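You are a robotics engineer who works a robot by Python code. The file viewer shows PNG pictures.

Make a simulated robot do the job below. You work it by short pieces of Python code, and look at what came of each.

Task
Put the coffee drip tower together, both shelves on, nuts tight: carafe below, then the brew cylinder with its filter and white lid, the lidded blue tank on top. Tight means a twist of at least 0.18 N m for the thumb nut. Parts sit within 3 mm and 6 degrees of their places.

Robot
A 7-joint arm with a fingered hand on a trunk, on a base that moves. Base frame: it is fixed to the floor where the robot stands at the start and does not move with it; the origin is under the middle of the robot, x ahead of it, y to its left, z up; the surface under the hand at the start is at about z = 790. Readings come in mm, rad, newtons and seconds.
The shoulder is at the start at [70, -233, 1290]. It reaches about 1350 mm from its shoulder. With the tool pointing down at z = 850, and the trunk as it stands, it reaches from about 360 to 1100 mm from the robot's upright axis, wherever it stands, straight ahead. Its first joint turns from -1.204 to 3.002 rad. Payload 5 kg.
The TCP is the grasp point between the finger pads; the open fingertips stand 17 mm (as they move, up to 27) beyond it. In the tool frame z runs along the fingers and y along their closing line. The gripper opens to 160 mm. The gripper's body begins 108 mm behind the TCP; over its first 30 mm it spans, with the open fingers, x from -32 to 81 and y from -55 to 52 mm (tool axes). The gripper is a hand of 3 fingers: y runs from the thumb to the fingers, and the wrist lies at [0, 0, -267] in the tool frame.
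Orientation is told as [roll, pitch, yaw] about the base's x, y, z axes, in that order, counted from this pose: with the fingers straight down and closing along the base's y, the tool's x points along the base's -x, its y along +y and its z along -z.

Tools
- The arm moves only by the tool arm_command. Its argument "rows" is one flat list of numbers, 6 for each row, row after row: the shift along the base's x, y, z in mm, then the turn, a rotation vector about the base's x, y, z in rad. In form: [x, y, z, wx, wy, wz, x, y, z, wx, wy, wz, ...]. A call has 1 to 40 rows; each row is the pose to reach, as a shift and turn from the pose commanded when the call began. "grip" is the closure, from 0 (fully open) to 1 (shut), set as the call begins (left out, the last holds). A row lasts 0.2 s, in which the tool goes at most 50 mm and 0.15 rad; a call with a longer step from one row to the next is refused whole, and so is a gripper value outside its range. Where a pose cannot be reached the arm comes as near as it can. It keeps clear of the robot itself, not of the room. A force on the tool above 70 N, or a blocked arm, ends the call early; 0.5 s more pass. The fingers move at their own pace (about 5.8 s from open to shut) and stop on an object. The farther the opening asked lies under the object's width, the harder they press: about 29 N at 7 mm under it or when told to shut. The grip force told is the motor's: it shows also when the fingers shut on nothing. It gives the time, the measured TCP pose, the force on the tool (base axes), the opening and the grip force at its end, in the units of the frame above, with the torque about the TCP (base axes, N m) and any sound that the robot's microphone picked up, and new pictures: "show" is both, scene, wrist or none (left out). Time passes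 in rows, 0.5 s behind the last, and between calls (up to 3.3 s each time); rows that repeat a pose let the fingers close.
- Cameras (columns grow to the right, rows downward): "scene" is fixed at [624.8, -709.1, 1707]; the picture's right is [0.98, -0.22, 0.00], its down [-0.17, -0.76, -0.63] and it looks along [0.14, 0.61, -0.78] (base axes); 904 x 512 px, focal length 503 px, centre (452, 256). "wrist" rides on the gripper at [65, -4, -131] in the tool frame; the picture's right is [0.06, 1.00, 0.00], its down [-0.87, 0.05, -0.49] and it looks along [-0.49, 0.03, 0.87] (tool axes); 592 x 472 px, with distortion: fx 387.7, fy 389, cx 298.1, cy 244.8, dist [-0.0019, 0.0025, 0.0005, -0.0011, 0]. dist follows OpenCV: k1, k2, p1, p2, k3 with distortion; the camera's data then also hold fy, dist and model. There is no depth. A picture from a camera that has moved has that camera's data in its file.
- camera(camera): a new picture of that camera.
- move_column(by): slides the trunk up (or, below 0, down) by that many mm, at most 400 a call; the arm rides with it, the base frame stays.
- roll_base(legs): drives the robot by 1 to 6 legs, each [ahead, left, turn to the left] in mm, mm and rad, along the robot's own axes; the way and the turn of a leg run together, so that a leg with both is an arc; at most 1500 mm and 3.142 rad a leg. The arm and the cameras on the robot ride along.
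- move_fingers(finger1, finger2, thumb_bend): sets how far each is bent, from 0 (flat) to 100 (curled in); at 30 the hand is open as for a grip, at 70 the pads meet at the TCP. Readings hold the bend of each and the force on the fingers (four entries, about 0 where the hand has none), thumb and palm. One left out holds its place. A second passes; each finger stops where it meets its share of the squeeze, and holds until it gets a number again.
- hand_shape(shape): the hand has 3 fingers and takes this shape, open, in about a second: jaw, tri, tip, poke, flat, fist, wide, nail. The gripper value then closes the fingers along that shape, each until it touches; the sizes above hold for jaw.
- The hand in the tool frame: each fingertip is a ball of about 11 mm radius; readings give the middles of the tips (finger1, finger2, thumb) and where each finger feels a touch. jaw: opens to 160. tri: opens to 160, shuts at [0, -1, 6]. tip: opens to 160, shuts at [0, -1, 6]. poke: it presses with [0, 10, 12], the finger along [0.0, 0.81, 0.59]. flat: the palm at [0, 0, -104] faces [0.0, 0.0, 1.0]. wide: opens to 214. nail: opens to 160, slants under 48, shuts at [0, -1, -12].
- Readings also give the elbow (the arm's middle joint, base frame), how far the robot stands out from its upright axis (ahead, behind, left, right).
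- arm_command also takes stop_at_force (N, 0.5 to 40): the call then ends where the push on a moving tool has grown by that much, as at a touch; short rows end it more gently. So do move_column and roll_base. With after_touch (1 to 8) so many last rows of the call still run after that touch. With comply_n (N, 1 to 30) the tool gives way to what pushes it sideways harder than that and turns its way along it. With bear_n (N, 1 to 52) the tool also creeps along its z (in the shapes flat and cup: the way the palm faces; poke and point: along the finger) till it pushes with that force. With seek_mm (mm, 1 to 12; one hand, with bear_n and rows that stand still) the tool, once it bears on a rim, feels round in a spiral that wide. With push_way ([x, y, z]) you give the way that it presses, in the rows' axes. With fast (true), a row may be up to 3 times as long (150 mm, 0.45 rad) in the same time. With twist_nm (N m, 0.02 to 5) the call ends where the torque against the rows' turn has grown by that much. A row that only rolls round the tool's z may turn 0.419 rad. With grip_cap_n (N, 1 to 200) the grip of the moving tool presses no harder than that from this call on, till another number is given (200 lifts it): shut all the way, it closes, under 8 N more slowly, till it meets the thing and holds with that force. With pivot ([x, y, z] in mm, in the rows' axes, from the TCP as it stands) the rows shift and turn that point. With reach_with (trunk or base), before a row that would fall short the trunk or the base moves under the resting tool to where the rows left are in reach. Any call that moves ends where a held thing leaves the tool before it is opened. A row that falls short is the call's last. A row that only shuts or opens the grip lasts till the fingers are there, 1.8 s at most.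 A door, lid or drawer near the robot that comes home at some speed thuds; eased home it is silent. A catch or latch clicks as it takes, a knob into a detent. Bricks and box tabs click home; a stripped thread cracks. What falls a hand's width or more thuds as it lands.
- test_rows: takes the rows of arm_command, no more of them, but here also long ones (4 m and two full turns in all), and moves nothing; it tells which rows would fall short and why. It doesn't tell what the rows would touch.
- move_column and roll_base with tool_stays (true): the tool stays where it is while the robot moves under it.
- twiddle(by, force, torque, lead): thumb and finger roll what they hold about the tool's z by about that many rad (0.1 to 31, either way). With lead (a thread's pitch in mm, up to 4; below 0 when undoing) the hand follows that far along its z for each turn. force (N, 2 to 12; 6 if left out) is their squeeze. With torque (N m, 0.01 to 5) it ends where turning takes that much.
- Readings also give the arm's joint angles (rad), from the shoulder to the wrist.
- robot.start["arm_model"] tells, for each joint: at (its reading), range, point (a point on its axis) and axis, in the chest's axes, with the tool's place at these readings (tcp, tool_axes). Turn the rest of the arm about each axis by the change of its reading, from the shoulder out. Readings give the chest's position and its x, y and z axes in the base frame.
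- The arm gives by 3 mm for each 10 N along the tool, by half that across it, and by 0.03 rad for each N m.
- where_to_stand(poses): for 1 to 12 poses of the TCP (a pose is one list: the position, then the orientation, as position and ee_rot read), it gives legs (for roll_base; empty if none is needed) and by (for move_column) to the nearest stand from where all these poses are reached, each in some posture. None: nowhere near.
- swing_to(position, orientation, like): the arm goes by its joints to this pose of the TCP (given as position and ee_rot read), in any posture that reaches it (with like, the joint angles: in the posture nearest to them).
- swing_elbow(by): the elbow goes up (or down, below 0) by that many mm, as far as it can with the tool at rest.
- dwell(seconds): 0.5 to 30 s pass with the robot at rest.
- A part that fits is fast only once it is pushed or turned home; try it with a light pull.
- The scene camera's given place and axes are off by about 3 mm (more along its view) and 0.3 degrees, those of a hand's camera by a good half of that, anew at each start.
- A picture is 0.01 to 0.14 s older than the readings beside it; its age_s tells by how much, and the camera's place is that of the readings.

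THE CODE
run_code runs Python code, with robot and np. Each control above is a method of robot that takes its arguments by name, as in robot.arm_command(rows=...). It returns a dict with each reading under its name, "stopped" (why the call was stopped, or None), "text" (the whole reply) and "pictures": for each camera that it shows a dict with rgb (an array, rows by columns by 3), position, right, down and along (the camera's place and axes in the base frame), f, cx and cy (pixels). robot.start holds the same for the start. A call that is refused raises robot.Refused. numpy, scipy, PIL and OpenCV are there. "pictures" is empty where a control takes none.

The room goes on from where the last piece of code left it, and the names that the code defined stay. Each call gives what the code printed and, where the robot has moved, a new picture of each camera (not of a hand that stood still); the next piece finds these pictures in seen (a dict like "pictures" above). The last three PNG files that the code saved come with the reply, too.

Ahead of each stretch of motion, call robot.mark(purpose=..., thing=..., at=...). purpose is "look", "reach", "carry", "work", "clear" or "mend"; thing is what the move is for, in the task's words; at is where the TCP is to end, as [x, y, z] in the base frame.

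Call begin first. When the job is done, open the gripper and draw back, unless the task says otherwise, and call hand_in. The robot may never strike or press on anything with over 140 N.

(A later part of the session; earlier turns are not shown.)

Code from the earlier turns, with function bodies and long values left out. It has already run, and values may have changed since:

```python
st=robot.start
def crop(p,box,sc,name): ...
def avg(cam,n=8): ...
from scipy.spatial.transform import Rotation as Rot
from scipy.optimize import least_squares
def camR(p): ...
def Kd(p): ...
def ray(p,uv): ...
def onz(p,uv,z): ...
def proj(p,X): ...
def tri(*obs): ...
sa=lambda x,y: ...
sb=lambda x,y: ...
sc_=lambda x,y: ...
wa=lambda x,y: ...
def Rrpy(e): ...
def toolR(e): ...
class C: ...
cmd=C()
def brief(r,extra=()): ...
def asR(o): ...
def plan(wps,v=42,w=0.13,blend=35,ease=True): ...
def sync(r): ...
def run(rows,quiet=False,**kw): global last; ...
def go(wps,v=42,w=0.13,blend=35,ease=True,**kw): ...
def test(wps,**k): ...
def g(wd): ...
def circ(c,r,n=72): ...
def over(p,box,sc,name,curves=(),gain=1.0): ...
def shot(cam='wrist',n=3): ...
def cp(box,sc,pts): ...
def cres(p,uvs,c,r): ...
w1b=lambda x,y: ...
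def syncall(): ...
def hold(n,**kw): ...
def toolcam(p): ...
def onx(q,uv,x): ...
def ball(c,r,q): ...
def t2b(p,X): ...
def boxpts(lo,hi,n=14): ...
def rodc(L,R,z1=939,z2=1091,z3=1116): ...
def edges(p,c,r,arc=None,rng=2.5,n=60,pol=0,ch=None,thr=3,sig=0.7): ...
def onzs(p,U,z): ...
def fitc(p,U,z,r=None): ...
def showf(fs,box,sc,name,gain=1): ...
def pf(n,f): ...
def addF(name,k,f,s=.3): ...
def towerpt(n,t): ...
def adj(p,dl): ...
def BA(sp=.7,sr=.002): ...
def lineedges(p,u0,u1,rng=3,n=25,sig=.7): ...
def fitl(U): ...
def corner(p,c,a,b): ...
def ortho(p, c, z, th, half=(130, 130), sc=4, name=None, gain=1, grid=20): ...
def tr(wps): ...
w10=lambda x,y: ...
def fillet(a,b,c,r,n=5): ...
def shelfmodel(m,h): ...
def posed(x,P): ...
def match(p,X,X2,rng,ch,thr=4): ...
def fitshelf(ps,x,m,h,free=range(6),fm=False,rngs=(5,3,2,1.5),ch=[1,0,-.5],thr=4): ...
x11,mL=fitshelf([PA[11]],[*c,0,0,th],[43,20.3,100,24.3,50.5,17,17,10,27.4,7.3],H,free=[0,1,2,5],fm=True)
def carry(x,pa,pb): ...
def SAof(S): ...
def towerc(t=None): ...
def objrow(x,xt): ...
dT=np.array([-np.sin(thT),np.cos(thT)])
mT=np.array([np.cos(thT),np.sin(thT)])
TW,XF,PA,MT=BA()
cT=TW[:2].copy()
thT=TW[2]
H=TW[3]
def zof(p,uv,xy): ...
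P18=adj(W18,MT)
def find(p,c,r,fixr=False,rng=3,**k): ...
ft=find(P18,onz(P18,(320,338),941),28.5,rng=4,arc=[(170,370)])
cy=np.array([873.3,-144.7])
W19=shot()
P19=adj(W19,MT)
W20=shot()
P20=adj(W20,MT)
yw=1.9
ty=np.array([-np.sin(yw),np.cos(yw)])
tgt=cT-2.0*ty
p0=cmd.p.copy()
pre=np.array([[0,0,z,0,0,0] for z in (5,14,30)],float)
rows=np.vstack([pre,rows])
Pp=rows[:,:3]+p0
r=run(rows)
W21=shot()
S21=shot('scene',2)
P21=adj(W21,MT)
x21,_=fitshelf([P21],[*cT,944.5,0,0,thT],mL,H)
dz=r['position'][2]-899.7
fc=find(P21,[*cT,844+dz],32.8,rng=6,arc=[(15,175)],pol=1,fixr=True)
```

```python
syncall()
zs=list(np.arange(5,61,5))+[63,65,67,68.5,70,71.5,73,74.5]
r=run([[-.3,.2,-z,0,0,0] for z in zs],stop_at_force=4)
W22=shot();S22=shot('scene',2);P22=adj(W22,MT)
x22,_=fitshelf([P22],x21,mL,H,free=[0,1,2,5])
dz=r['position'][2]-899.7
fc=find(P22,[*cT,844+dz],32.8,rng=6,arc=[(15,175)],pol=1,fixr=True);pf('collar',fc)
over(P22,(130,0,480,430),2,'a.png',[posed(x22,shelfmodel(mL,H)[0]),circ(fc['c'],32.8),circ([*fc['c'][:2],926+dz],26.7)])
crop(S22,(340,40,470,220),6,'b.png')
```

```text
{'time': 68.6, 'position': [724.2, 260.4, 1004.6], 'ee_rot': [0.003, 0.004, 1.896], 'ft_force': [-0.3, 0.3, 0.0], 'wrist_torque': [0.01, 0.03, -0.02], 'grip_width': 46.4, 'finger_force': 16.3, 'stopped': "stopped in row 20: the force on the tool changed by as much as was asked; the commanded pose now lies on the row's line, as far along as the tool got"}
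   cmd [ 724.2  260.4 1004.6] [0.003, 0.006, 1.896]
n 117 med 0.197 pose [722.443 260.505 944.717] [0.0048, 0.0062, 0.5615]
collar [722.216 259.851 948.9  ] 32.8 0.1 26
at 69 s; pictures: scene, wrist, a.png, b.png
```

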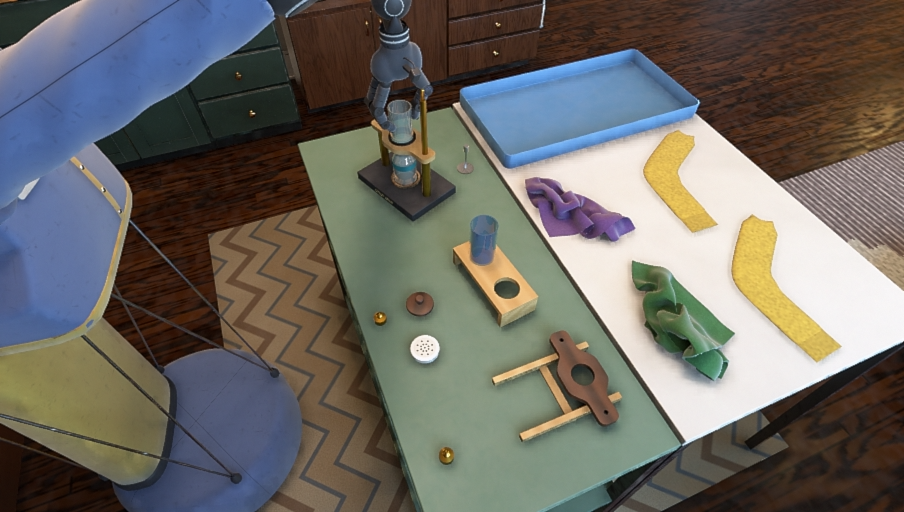

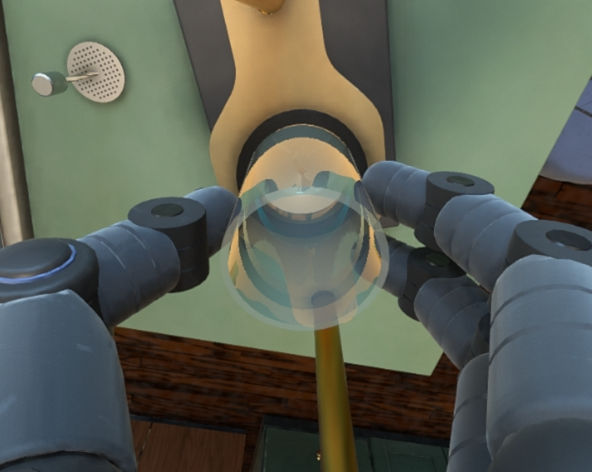

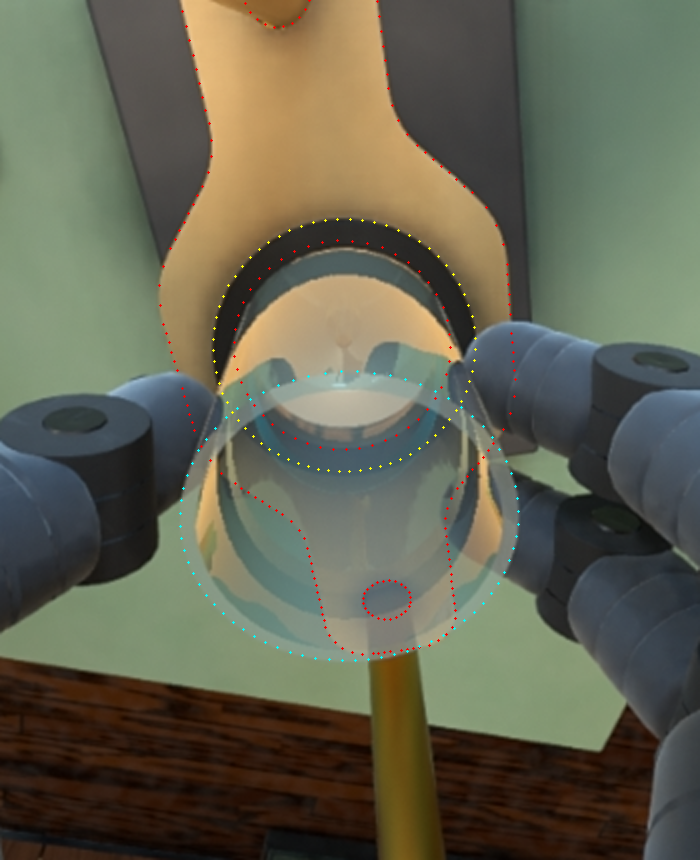

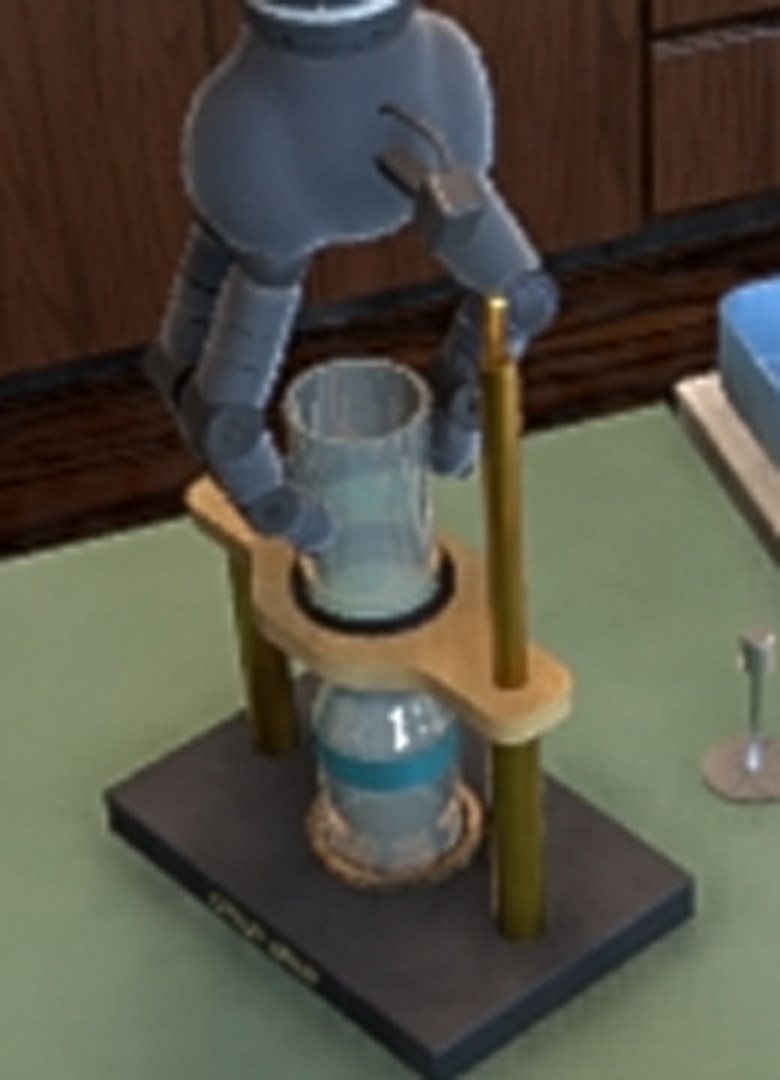

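```python
robot.mark(purpose='clear',thing='brew cylinder',at=[724,260,1090])
r=robot.hand_shape(shape='tri');last=r;brief(r,['fingertips'])
W23=shot()
robot.mark(purpose='reach',thing='filter',at=[889,291,864])
syncall()
fk=np.array([889.3,291.5])
rows=plan([((724,260.4,1110),1.9),((*(cT+150*mT-30*dT),1100),1.9),((*fk,1000),1.9),((*fk,915),1.9)],blend=45,v=27)
print(len(rows))
r=run(rows,grip=g(34))
print(r['fingertips'])
W24=shot();S24=shot('scene',2);P24=adj(W24,MT)
over(P24,(130,0,480,330),3,'a.png',[circ([*fk,791.5],22.4),circ([*fk,866],6.3)])
crop(S24,(340,20,520,220),5,'b.png')
```

```text
{'time': 69.5, 'position': [724.1, 260.4, 1004.5], 'ee_rot': [0.001, 0.004, 1.896], 'ft_force': [0.7, 0.3, 1.1], 'wrist_torque': [-0.02, 0.0, 0.01], 'grip_width': 158.6, 'finger_force': 0.1, 'stopped': None, 'fingertips': [[14.5, 88.3, 6.9], [-15.5, 85.0, 8.1], [0.4, -89.6, 6.0]]}
18
{'time': 72.8, 'position': [862.0, 307.6, 1081.0], 'ee_rot': [-0.002, -0.002, 1.896], 'ft_force': [-0.8, -0.2, -0.7], 'wrist_torque': [-0.02, 0.04, -0.01], 'grip_width': 34.0, 'finger_force': 0.2, 'stopped': None}
   cmd [889.3 291.5 915. ] [0.0, 0.0, 1.9]
[[14.7, 25.2, 5.5], [-15.3, 24.7, 6.5], [0.0, -27.8, 4.1]]
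at 73 s; pictures: scene, wrist, a.png, b.png
```

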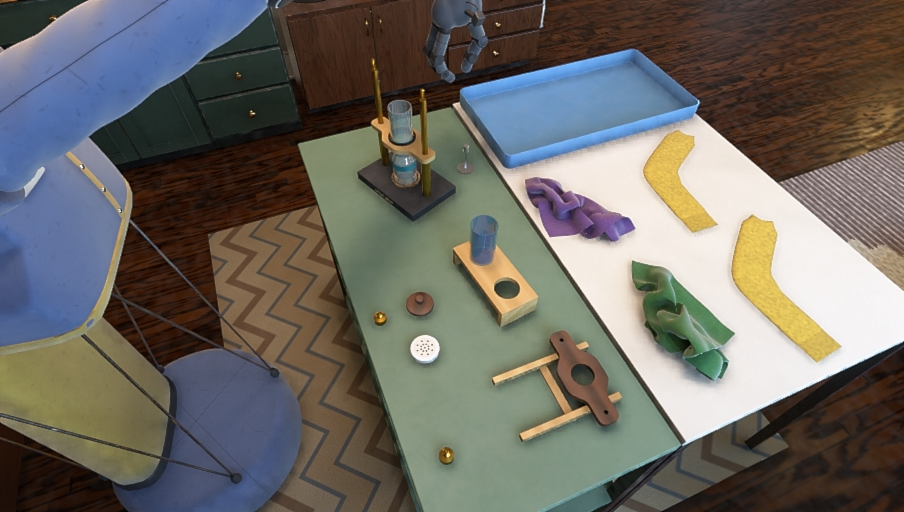

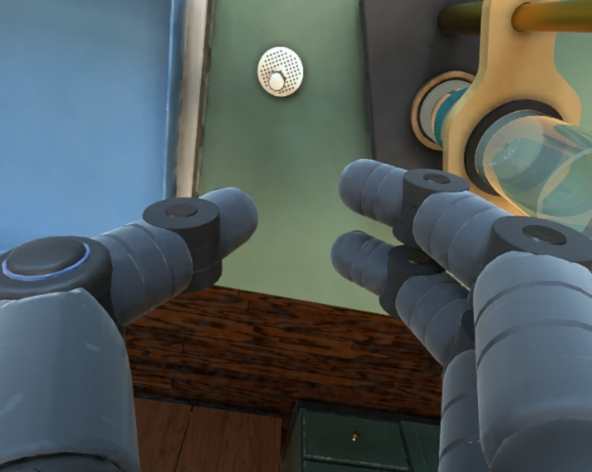

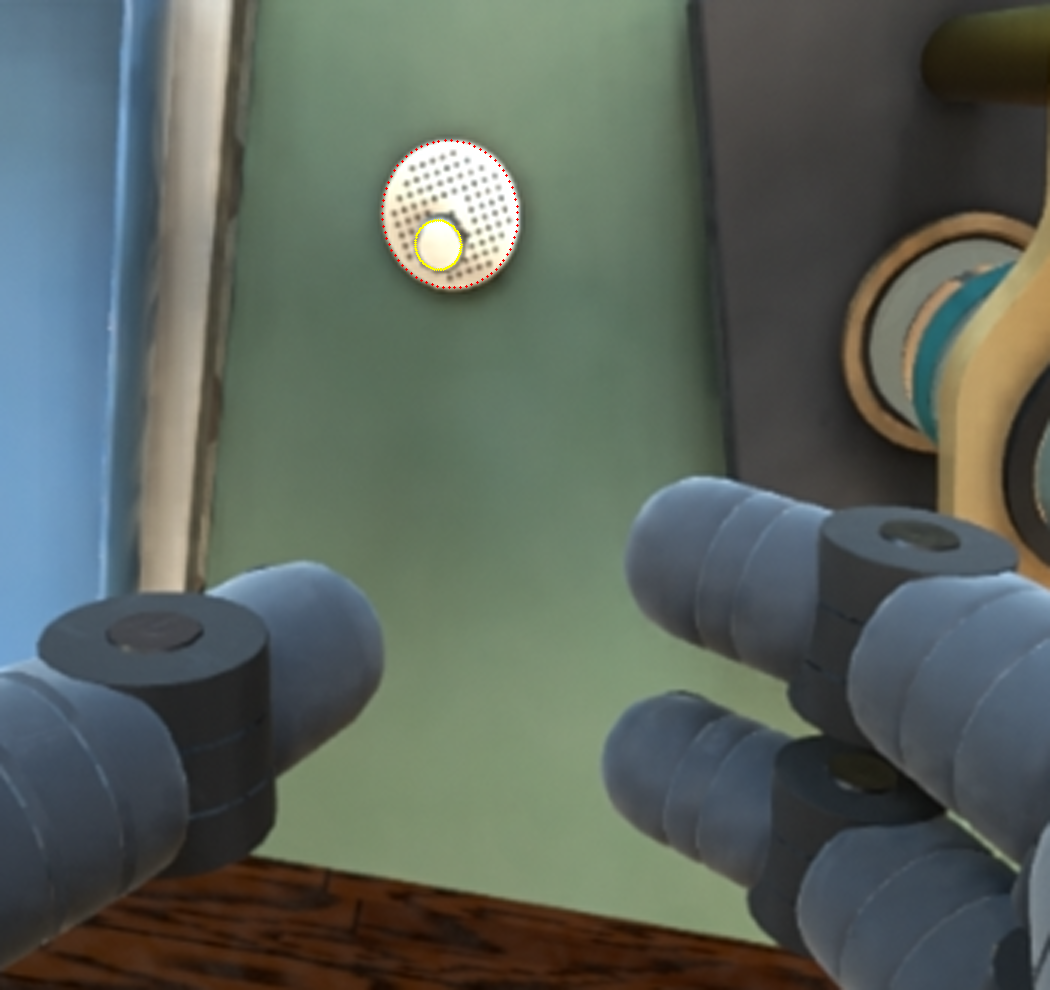

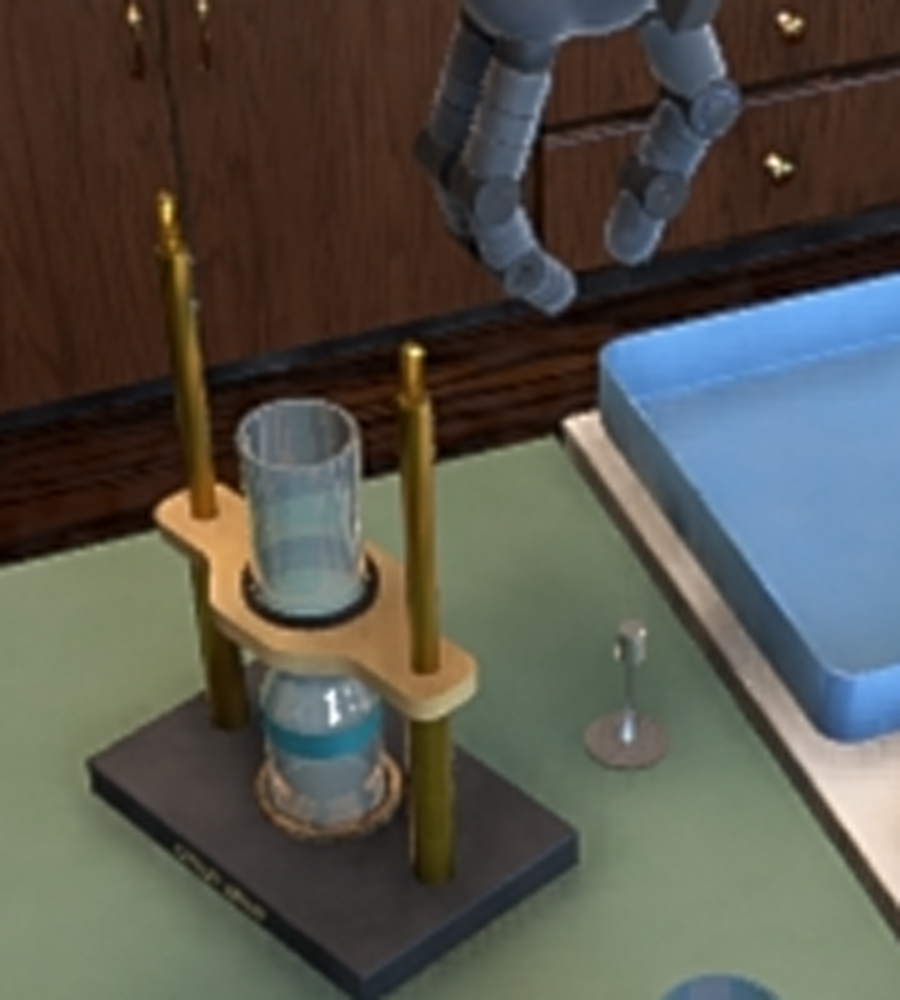

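```python
print(last['text'])
syncall()
tr([((*fk,1000),1.9),((*fk,915),1.9),((*fk,864),1.9)])
print(robot.where_to_stand(poses=[[889.3,291.5,864,0,0,1.9],[724,260,1130,0,0,1.9]])['text'])
```

```text
time: 72.8
position: [862.0, 307.6, 1081.0]
ee_rot: [-0.002, -0.002, 1.896]
ft_force: [-0.8, -0.2, -0.7]
wrist_torque: [-0.02, 0.04, -0.01]
grip_width: 34.0
finger_force: 0.2
shape: tri
bend: [63.0, 63.0, 61.0]
finger forces: [0.0, 0.1, 0.1, 0.0, 0.0, 0.0]
fingertips: [[14.7, 25.2, 5.5], [-15.3, 24.7, 6.5], [0.0, -27.8, 4.1]]
joint angles: [1.925, -0.375, -2.086, 0.737, -1.384, 0.703, -0.806]
elbow: [557.1, 4.5, 1447.6]
out of reach, approached as far as the arm can: row 11 (row 11: the arm would meet the robot's body; short by 17.0 mm and 0.0 rad)
joints allow a turn about the tool's z of: [3.84, -0.349]
trunk travel left (down, up): [-678.0, 262.0]
robot x, y, heading: [0.9, 2.3, -0.001]
stands out: [943.0, 282.0, 407.0, 323.0]
chest position: [-9.9, -0.1, 1290.5]
chest axes: [[1.0, 0.0, 0.008], [0.0, 1.0, 0.0], [-0.008, 0.0, 1.0]]
every row is in reach
fingertips at the last pose, as now bent (base frame): [[873.0, 269.0, 856.0], [863.0, 297.0, 856.0], [918.0, 300.0, 858.0]]
legs: [[150.0, 0.0, 0.0]]
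by: 0.0
at 73 s; pictures: scene, wrist
```

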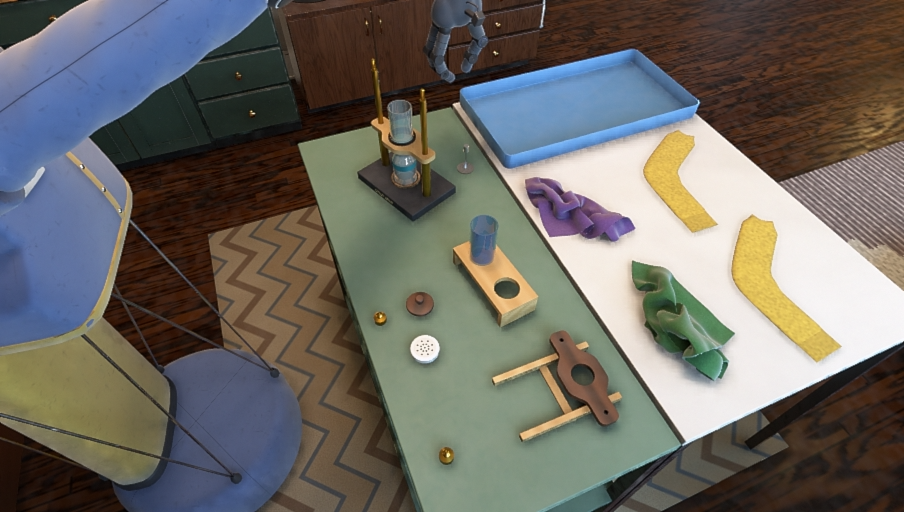

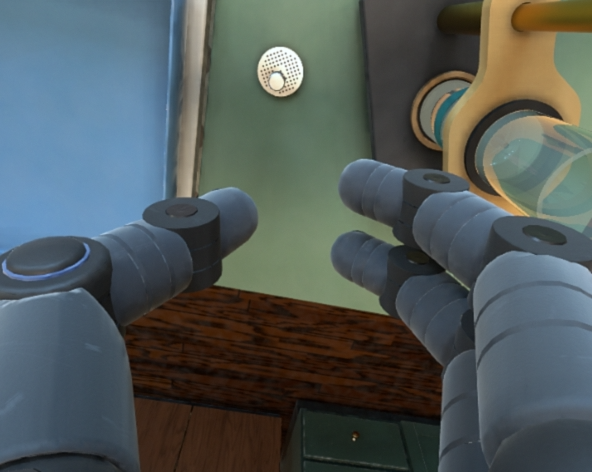

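```python
AM=st['arm_model']
def fkin(q,r=None):
    r=last if r is None else r
    P=np.array(AM['point']+[AM['tcp']],float);A=np.array(AM['axis'],float);T=np.array(AM['tool_axes'],float)
    for i in range(7):
        R=Rot.from_rotvec(A[i]/np.linalg.norm(A[i])*(q[i]-AM['at'][i]));P[i+1:]=R.apply(P[i+1:]-P[i])+P[i];T=R.apply(T)
        if i<6:A[i+1:]=R.apply(A[i+1:])
    Cx=np.array(r['chest axes']);return P@Cx+r['chest position'],A@Cx,T@Cx
P_,A_,T_=fkin(last['joint angles']);print(P_,A_[4])
lo,hi=np.array(AM['range']).T
for j3 in (-1.9,-2.1,-2.3,-2.5):
    def f(q):
        P,A,T=fkin(q);return np.r_[P[-1]-[*fk,864],200*(T.T-toolR([0,0,1.9])).ravel(),50*(q[2]-j3)]
    s=least_squares(f,last['joint angles'],bounds=(lo,hi));P,A,T=fkin(s.x);tip=towerpt('tipR',TW)
    t=np.linspace(-450,0,90)[:,None];print(s.x,round(s.cost,1),'elbow',P[3].round(),'p4',P[4].round(),'forearm axis to tip',np.linalg.norm(P[4]+t*A[4]-tip,axis=1).min().round(),np.linalg.norm(np.linspace(P[3],P[4],90)-tip,axis=1).min().round())
rows=plan([((*fk,1000),1.9),((*fk,864),1.9),((*fk,1000),1.9),((830,290,1130),1.9),((724,260,1150),1.9)],blend=30,v=25)
print(robot.test_rows(rows=[float(x) for x in rows.ravel()])['text'])
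```

```text
[[  71.317 -144.8   1289.05 ]
 [  71.328 -232.7   1289.148]
 [ 218.44  -171.038 1343.371]
 [ 556.793    3.532 1448.344]
 [ 820.075  336.045 1410.179]
 [ 873.49   307.86  1337.833]
 [ 872.959  307.829 1282.826]
 [ 871.069  307.791 1071.1  ]] [ 0.682 -0.353  0.641]
[ 1.588 -0.347 -1.9    0.611 -1.387  0.282 -0.919] 0.0 elbow [ 588.   -8. 1285.] p4 [ 867.  306. 1221.] forearm axis to tip 181.0 131.0
[ 1.659 -0.353 -2.1    0.7   -1.252  0.476 -0.791] 0.0 elbow [ 587.   -8. 1315.] p4 [ 851.  311. 1215.] forearm axis to tip 165.0 135.0
[ 1.741 -0.371 -2.3    0.799 -1.054  0.646 -0.614] 0.0 elbow [ 581.   -3. 1351.] p4 [ 835.  307. 1206.] forearm axis to tip 141.0 135.0
[ 1.822 -0.401 -2.488  0.894 -0.793  0.769 -0.392] 0.3 elbow [ 571.    8. 1386.] p4 [ 824.  295. 1198.] forearm axis to tip 109.0 131.0
every row is in reach
fingertips at the last pose, as now bent (base frame): [[707.0, 237.0, 1142.0], [698.0, 266.0, 1142.0], [753.0, 269.0, 1144.0]]
at 73 s; pictures: scene, wrist
```

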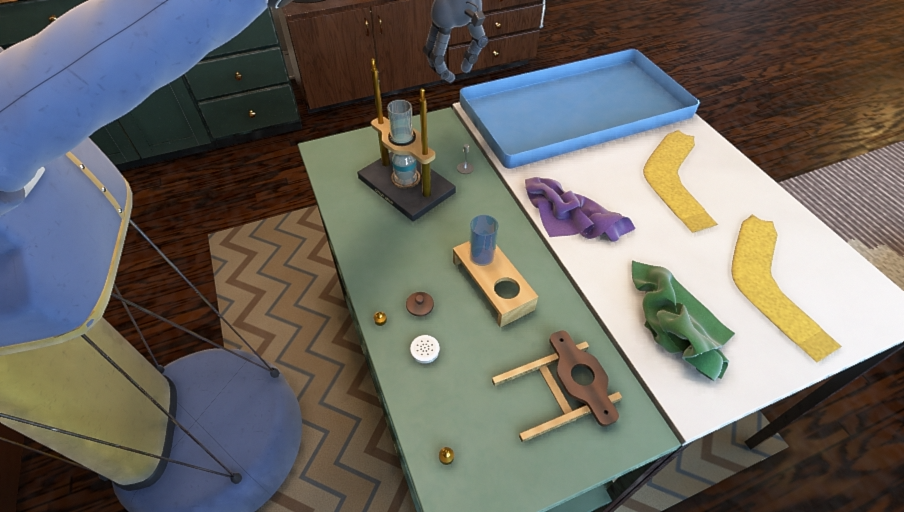

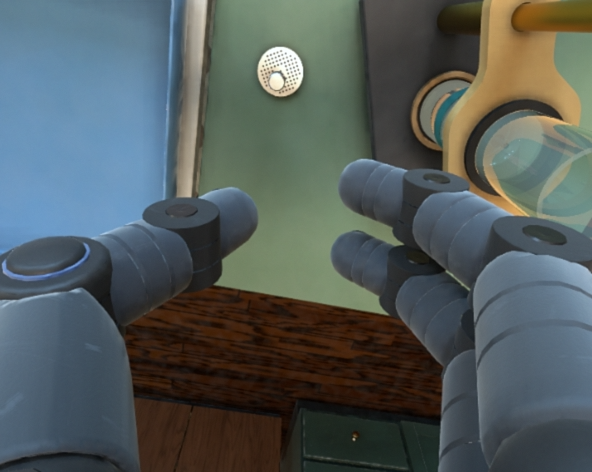

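```python
_run=run
def run(rows,quiet=False,**kw):
    r=_run(rows,quiet,**kw)
    for l in r['text'].split('\n'):
        if not any(l.startswith(k) for k in('time','position','ee_rot','ft_force','wrist_t','grip_w','finger','shape','bend','touch','joint','elbow','trunk','robot x','stands','chest','stopped in')): print('  !!',l)
    return r
r=robot.hand_shape(shape='tip');last=r;brief(r,['fingertips'])
syncall()
r=go([((*fk,1000),1.9),((*fk,900),1.9)],blend=45,v=17,grip=g(24))
print(r['fingertips'],r['bend'],r['elbow'])
W25=shot();S25=shot('scene',2);P25=adj(W25,MT)
over(P25,(130,40,480,330),3,'a.png',[circ([*fk,791.5],22.4),circ([*fk,866],6.3)])
crop(S25,(340,0,520,220),5,'b.png')
```

```text
{'time': 73.7, 'position': [862.4, 307.8, 1080.6], 'ee_rot': [-0.004, -0.002, 1.896], 'ft_force': [0.9, 0.1, -0.7], 'wrist_torque': [0.0, 0.0, 0.0], 'grip_width': 148.2, 'finger_force': 0.0, 'stopped': None, 'fingertips': [[14.9, 87.1, 7.1], [-14.7, 86.5, 6.5], [0.3, -89.5, 4.2]]}
{'time': 77.6, 'position': [891.6, 289.7, 897.8], 'ee_rot': [0.004, -0.001, 1.899], 'ft_force': [0.2, 0.0, 0.6], 'wrist_torque': [0.03, 0.03, 0.01], 'grip_width': 23.9, 'finger_force': 0.1, 'stopped': None}
   cmd [889.3 291.5 900. ] [0.0, 0.0, 1.9]
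[[14.4, 23.8, 7.1], [-14.4, 22.6, 6.0], [0.1, -24.4, 5.5]] [64.0, 64.0, 64.0] [575.4, 7.9, 1343.6]
at 78 s; pictures: scene, wrist, a.png, b.png
```

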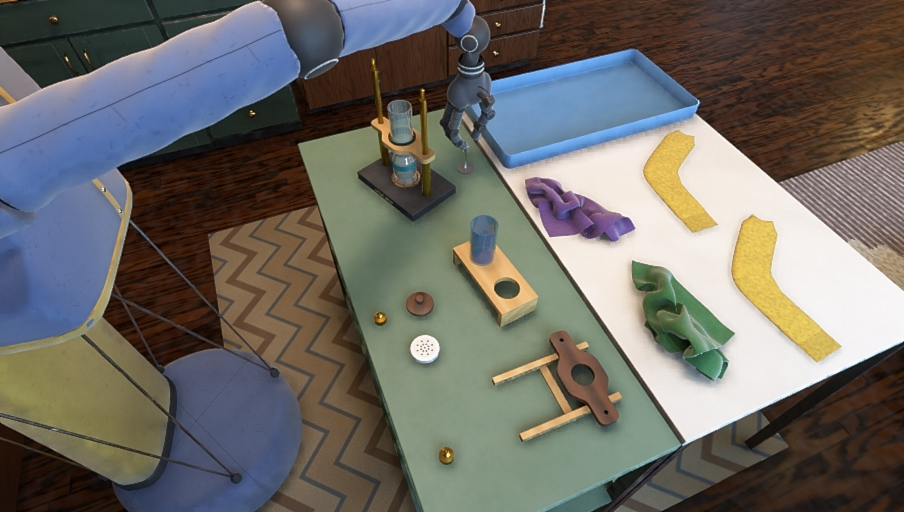

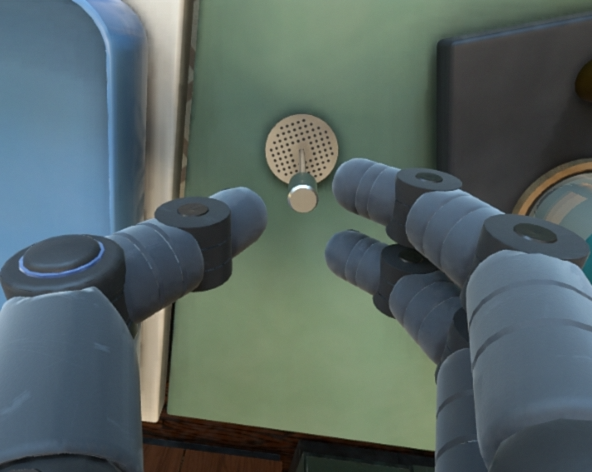

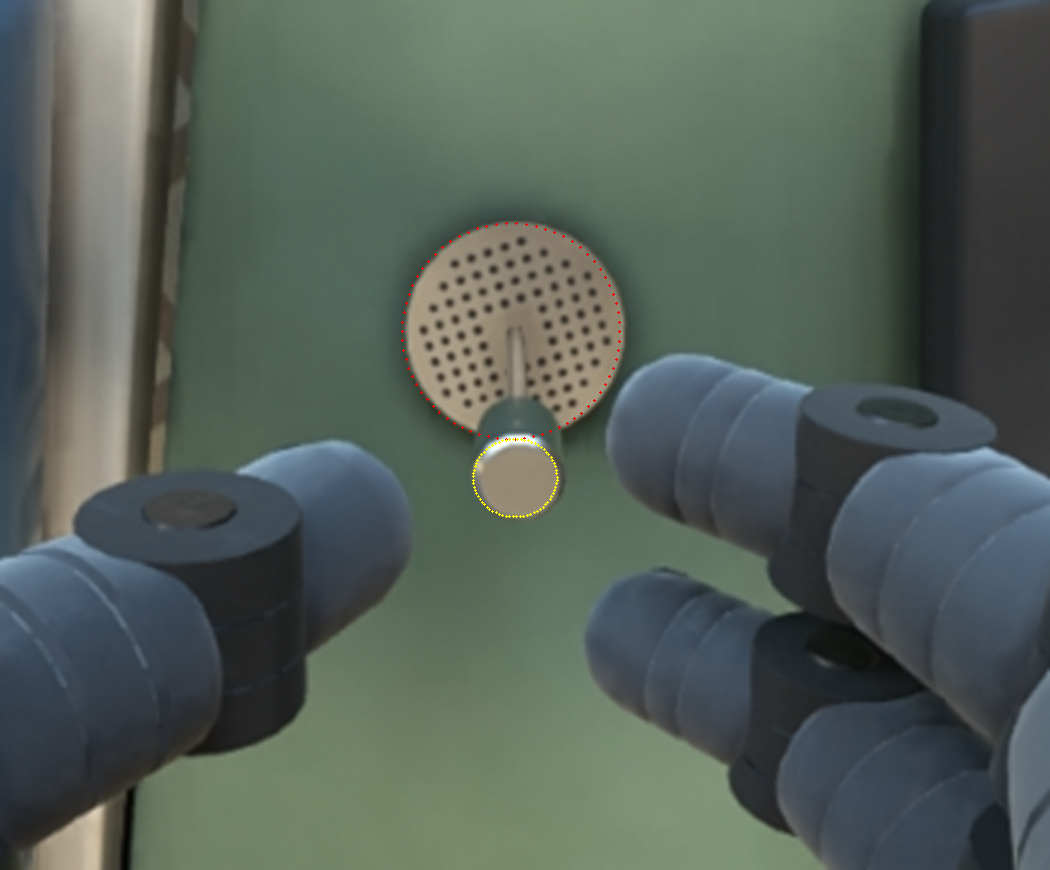

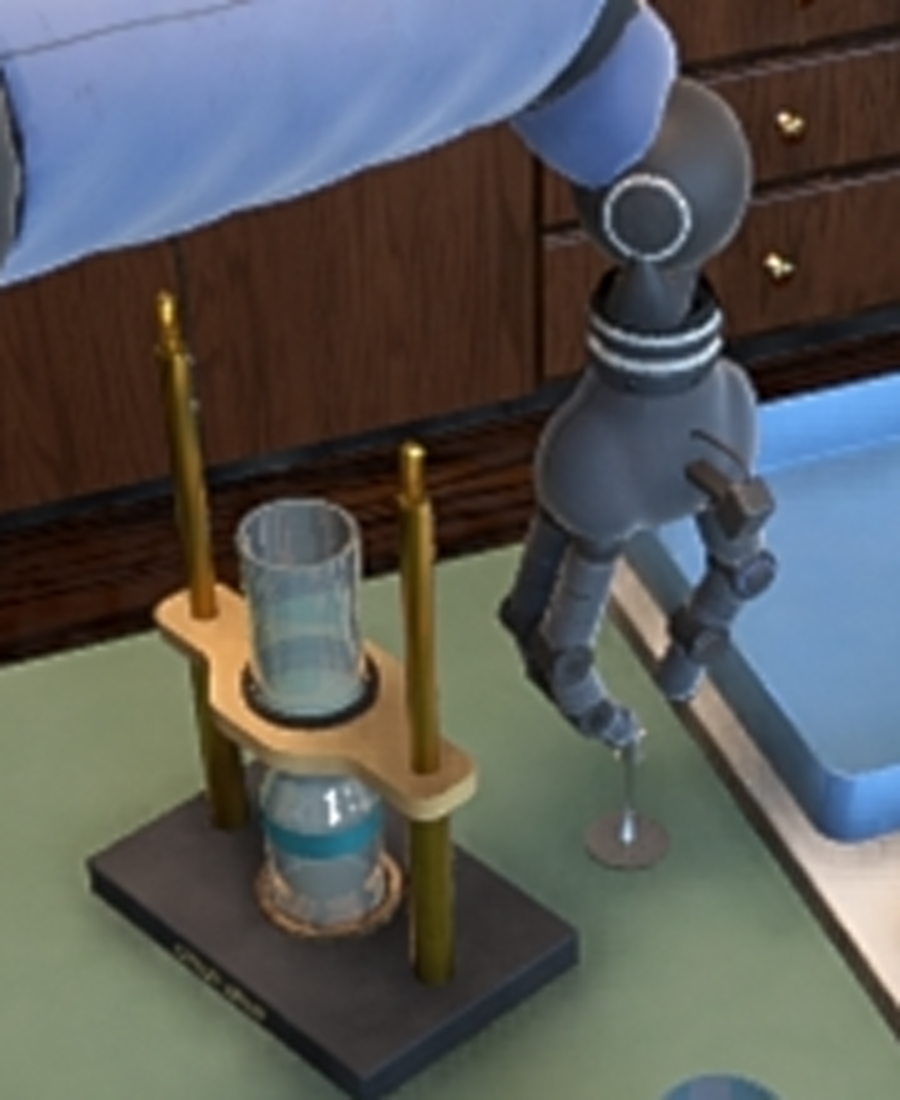

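```python
Ws=[globals()['W%d'%i] for i in range(0,26) if i not in(3,5,9,13,23)]
tcs=[toolcam(adj(w,MT)) for w in Ws]
pos=np.array([t['position'] for t in tcs]);print(pos.mean(0),pos.std(0))
Rm=Rot.from_matrix([camR(t) for t in tcs]).mean().as_matrix()
CAMP=pos.mean(0)
def TC(w):
    q=dict(w);q['position']=CAMP.copy();q['right'],q['down'],q['along']=Rm.T;return q
def tool_of(P):
    Rt=camR(P)@Rm.T;return P['position']-Rt@CAMP,Rt
def intool(P,X): t,Rt=tool_of(P);return (np.array(X)-t)@Rt
fd=find(P25,[*fk,791.5],22.4,arc=[(-40,220)],pol=-1);ft=find(P25,[*fk,866],6.3,rng=2,arc=[(160,380)]);pf('disc',fd);pf('top',ft)
k=np.r_[(fd['c'][:2]+ft['c'][:2])/2,866];kt=intool(P25,k);print('knob top in tool',kt)
t,Rt=tool_of(P25);d=Rt@(kt-[6.3,-0.6,0.3]);print(d)
syncall()
r=run([np.r_[d[:2]*a,d[2]*b,0,0,0] for a,b in((.4,.12),(.85,.32),(1,.55),(1,.76),(1,.92),(1,1))])
W26=shot();P26=adj(W26,MT)
fd=find(P26,[*k[:2],791.5],22.4,arc=[(30,220)],pol=-1,rng=4,fixr=True);ft=find(P26,k,6.3,rng=4,arc=[(160,380)]);pf('disc',fd);pf('top',ft)
print(intool(P26,fd['c']),intool(P26,ft['c']),r['fingertips'])
q=TC(W26);over(q,(190,90,420,310),5,'a.png',[ball(c_,11,q) for c_ in r['fingertips']]+[intool(P26,np.r_[circ(ft['c'],ft['r']),circ(fd['c'],fd['r'])])])
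```

```text
[  66.663   -4.005 -130.205] [0.937 0.664 0.753]
disc [888.564 291.031 791.5  ] 22.48 0.01 43
top [888.615 291.609 866.   ] 6.02 0.03 34
knob top in tool [-1.698  2.253 32.041]
[ -5.471   6.61  -31.717]
{'time': 79.6, 'position': [886.0, 297.5, 864.6], 'ee_rot': [0.004, -0.001, 1.899], 'ft_force': [0.2, 0.8, 0.1], 'wrist_torque': [0.0, 0.01, -0.01], 'grip_width': 23.9, 'finger_force': 0.0, 'stopped': None}
   cmd [886.129 296.31  866.083] [0.004, -0.001, 1.899]
disc [890.443 291.43  791.5  ] 22.4 0.05 31
top [890.215 291.971 866.   ] 6.01 0.04 31
[ 7.424 -0.536 74.183] [ 6.788 -0.313 -0.316] [[14.4, 23.8, 7.1], [-14.4, 22.6, 6.0], [0.1, -24.4, 5.5]]
at 80 s; pictures: scene, wrist, a.png
```

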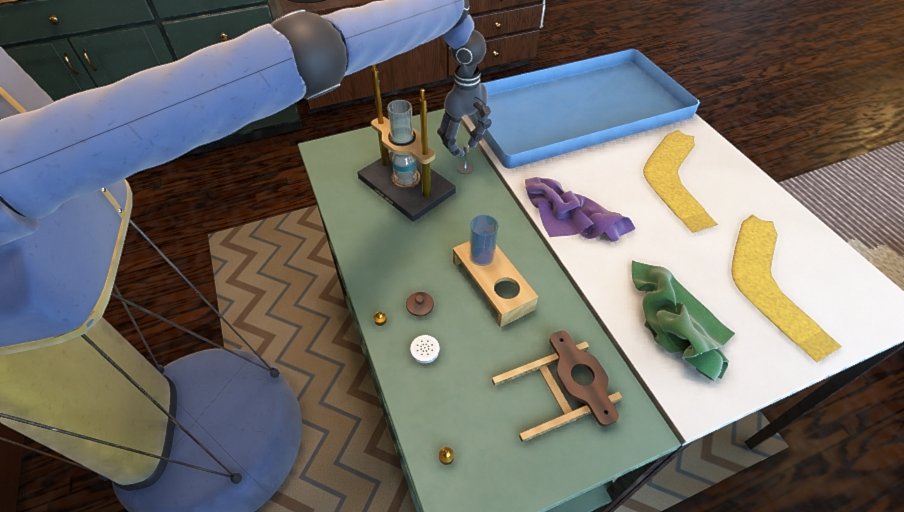

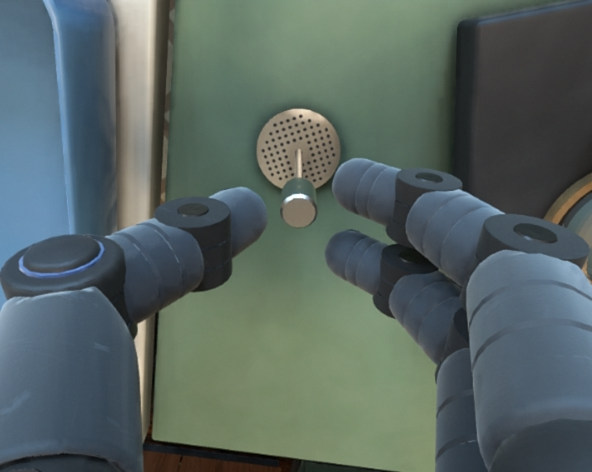

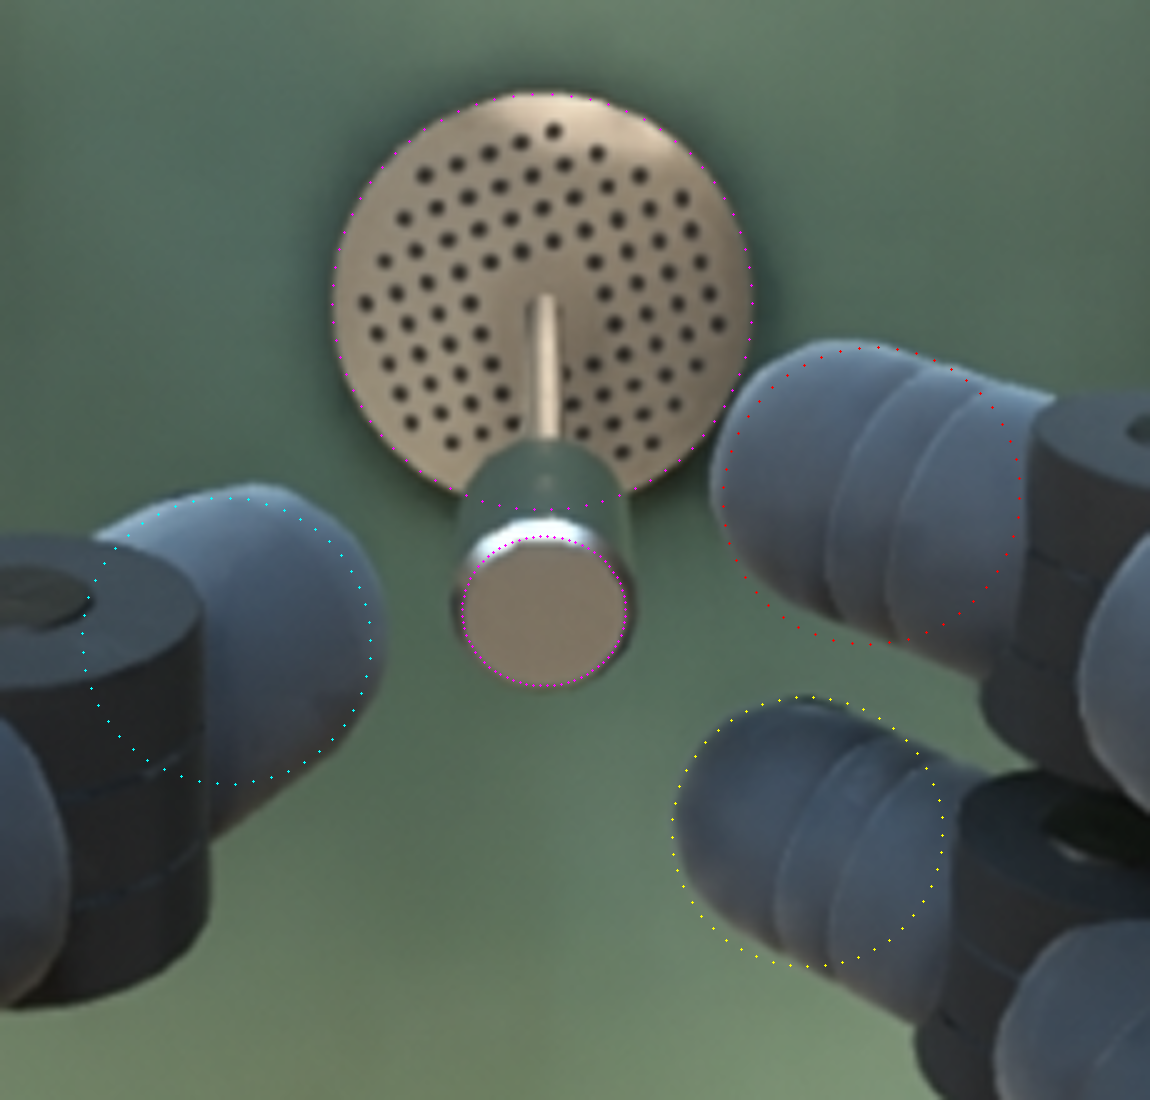

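```python
r=hold(1,grip=1.0,grip_cap_n=7)
print(r['fingertips'],r.get('touch'),r['finger forces'],r['bend'])
W27=shot();q=TC(W27)
over(q,(190,90,420,310),5,'a.png',[ball(c_,11,q) for c_ in r['fingertips']]+[intool(P26,np.r_[circ(ft['c'],ft['r']),circ(fd['c'],fd['r'])])])
```

```text
{'time': 81.0, 'position': [885.9, 297.4, 864.5], 'ee_rot': [0.004, -0.001, 1.899], 'ft_force': [-1.1, 0.0, -0.2], 'wrist_torque': [0.01, 0.02, 0.02], 'grip_width': 4.9, 'finger_force': 6.1, 'stopped': None}
   cmd [886.129 296.31  866.083] [0.004, -0.001, 1.899]
  !! mean force: [0.01, 0.24, 0.2]
[[14.8, 13.4, 7.3], [-15.6, 7.3, 4.3], [0.3, -13.5, 3.7]] [[9.8, 7.2, 7.8], None, [4.0, -4.8, 4.9]] [4.4, 0.0, 0.0, 0.0, 4.5, 0.0] [68.0, 71.0, 68.0]
at 81 s; pictures: scene, wrist, a.png
```

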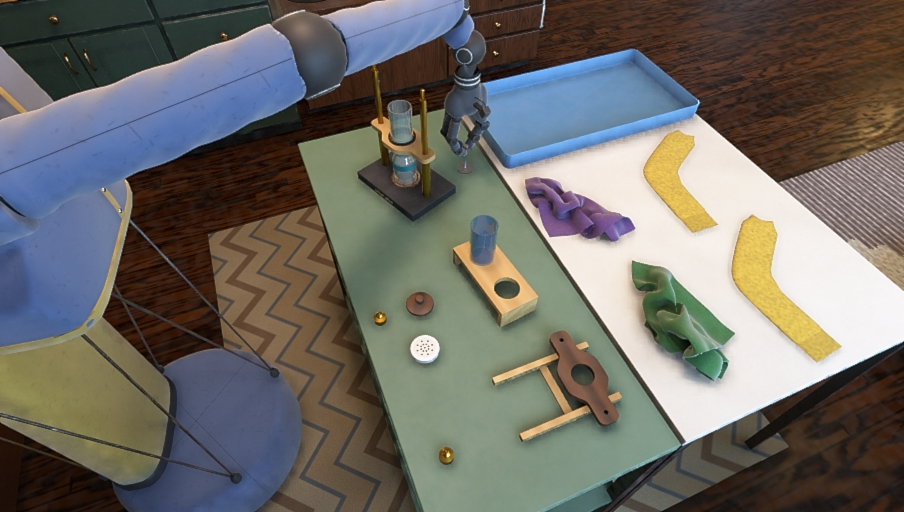

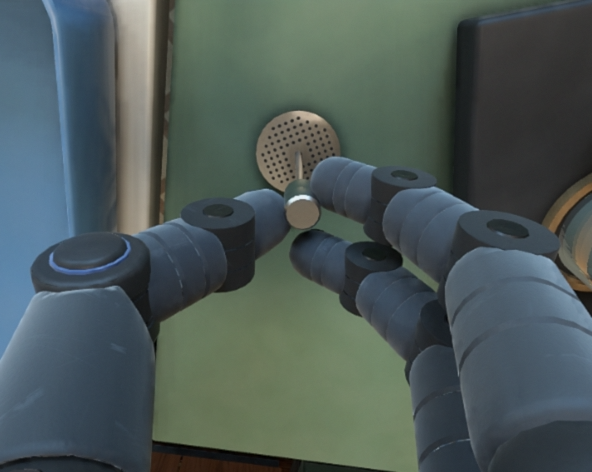

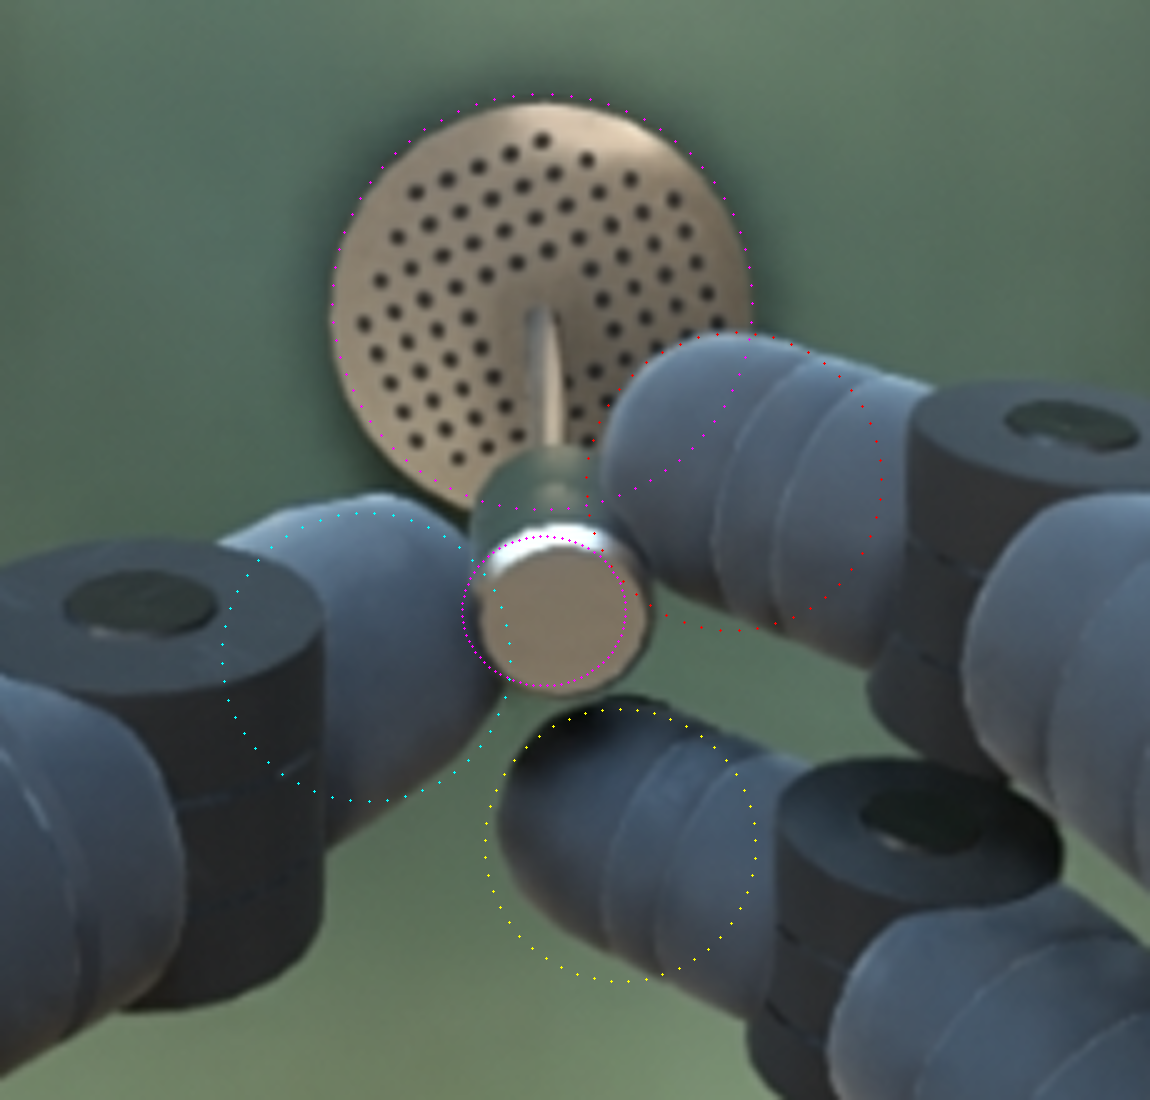

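```python
tx=np.array([-np.cos(1.9),-np.sin(1.9)]);ty=np.array([-np.sin(1.9),np.cos(1.9)])
tgt=cT-6.3*tx
robot.mark(purpose='carry',thing='filter',at=[float(tgt[0]),float(tgt[1]),1051])
syncall()
rows=plan([((885,296,930),1.9),((835,285,1135),1.9),((*tgt,1150),1.9),((*tgt,1122),1.9)],blend=45,v=28)
t_=robot.test_rows(rows=[float(x) for x in rows.ravel()])['text'];print(t_)
if t_.startswith('every'):
    r=run(rows)
    print(r['fingertips'],r.get('touch'),r['finger forces'],r['bend'])
    W28=shot();S28=shot('scene',2);q=TC(W28)
    over(q,(190,60,420,310),5,'a.png',[intool(P26,np.r_[circ(ft['c'],ft['r']),circ(fd['c'],fd['r'])])])
    crop(S28,(350,20,450,170),8,'b.png')
```

```text
every row is in reach
fingertips at the last pose, as now bent (base frame): [[712.0, 248.0, 1117.0], [708.0, 278.0, 1119.0], [733.0, 271.0, 1120.0]]
{'time': 84.9, 'position': [720.5, 266.3, 1123.2], 'ee_rot': [0.004, -0.001, 1.899], 'ft_force': [0.0, -0.1, -0.6], 'wrist_torque': [0.0, 0.0, 0.01], 'grip_width': 4.4, 'finger_force': 6.7, 'stopped': None}
   cmd [ 720.324  265.977 1122.   ] [0.0, 0.0, 1.9]
[[14.8, 13.4, 7.3], [-14.6, 6.1, 4.4], [0.3, -13.5, 3.7]] [[10.5, 7.6, 6.9], None, [4.2, -5.3, 4.8]] [4.9, 0.0, 0.0, 0.0, 5.0, 0.0] [68.0, 72.0, 68.0]
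at 85 s; pictures: scene, wrist, a.png, b.png
```

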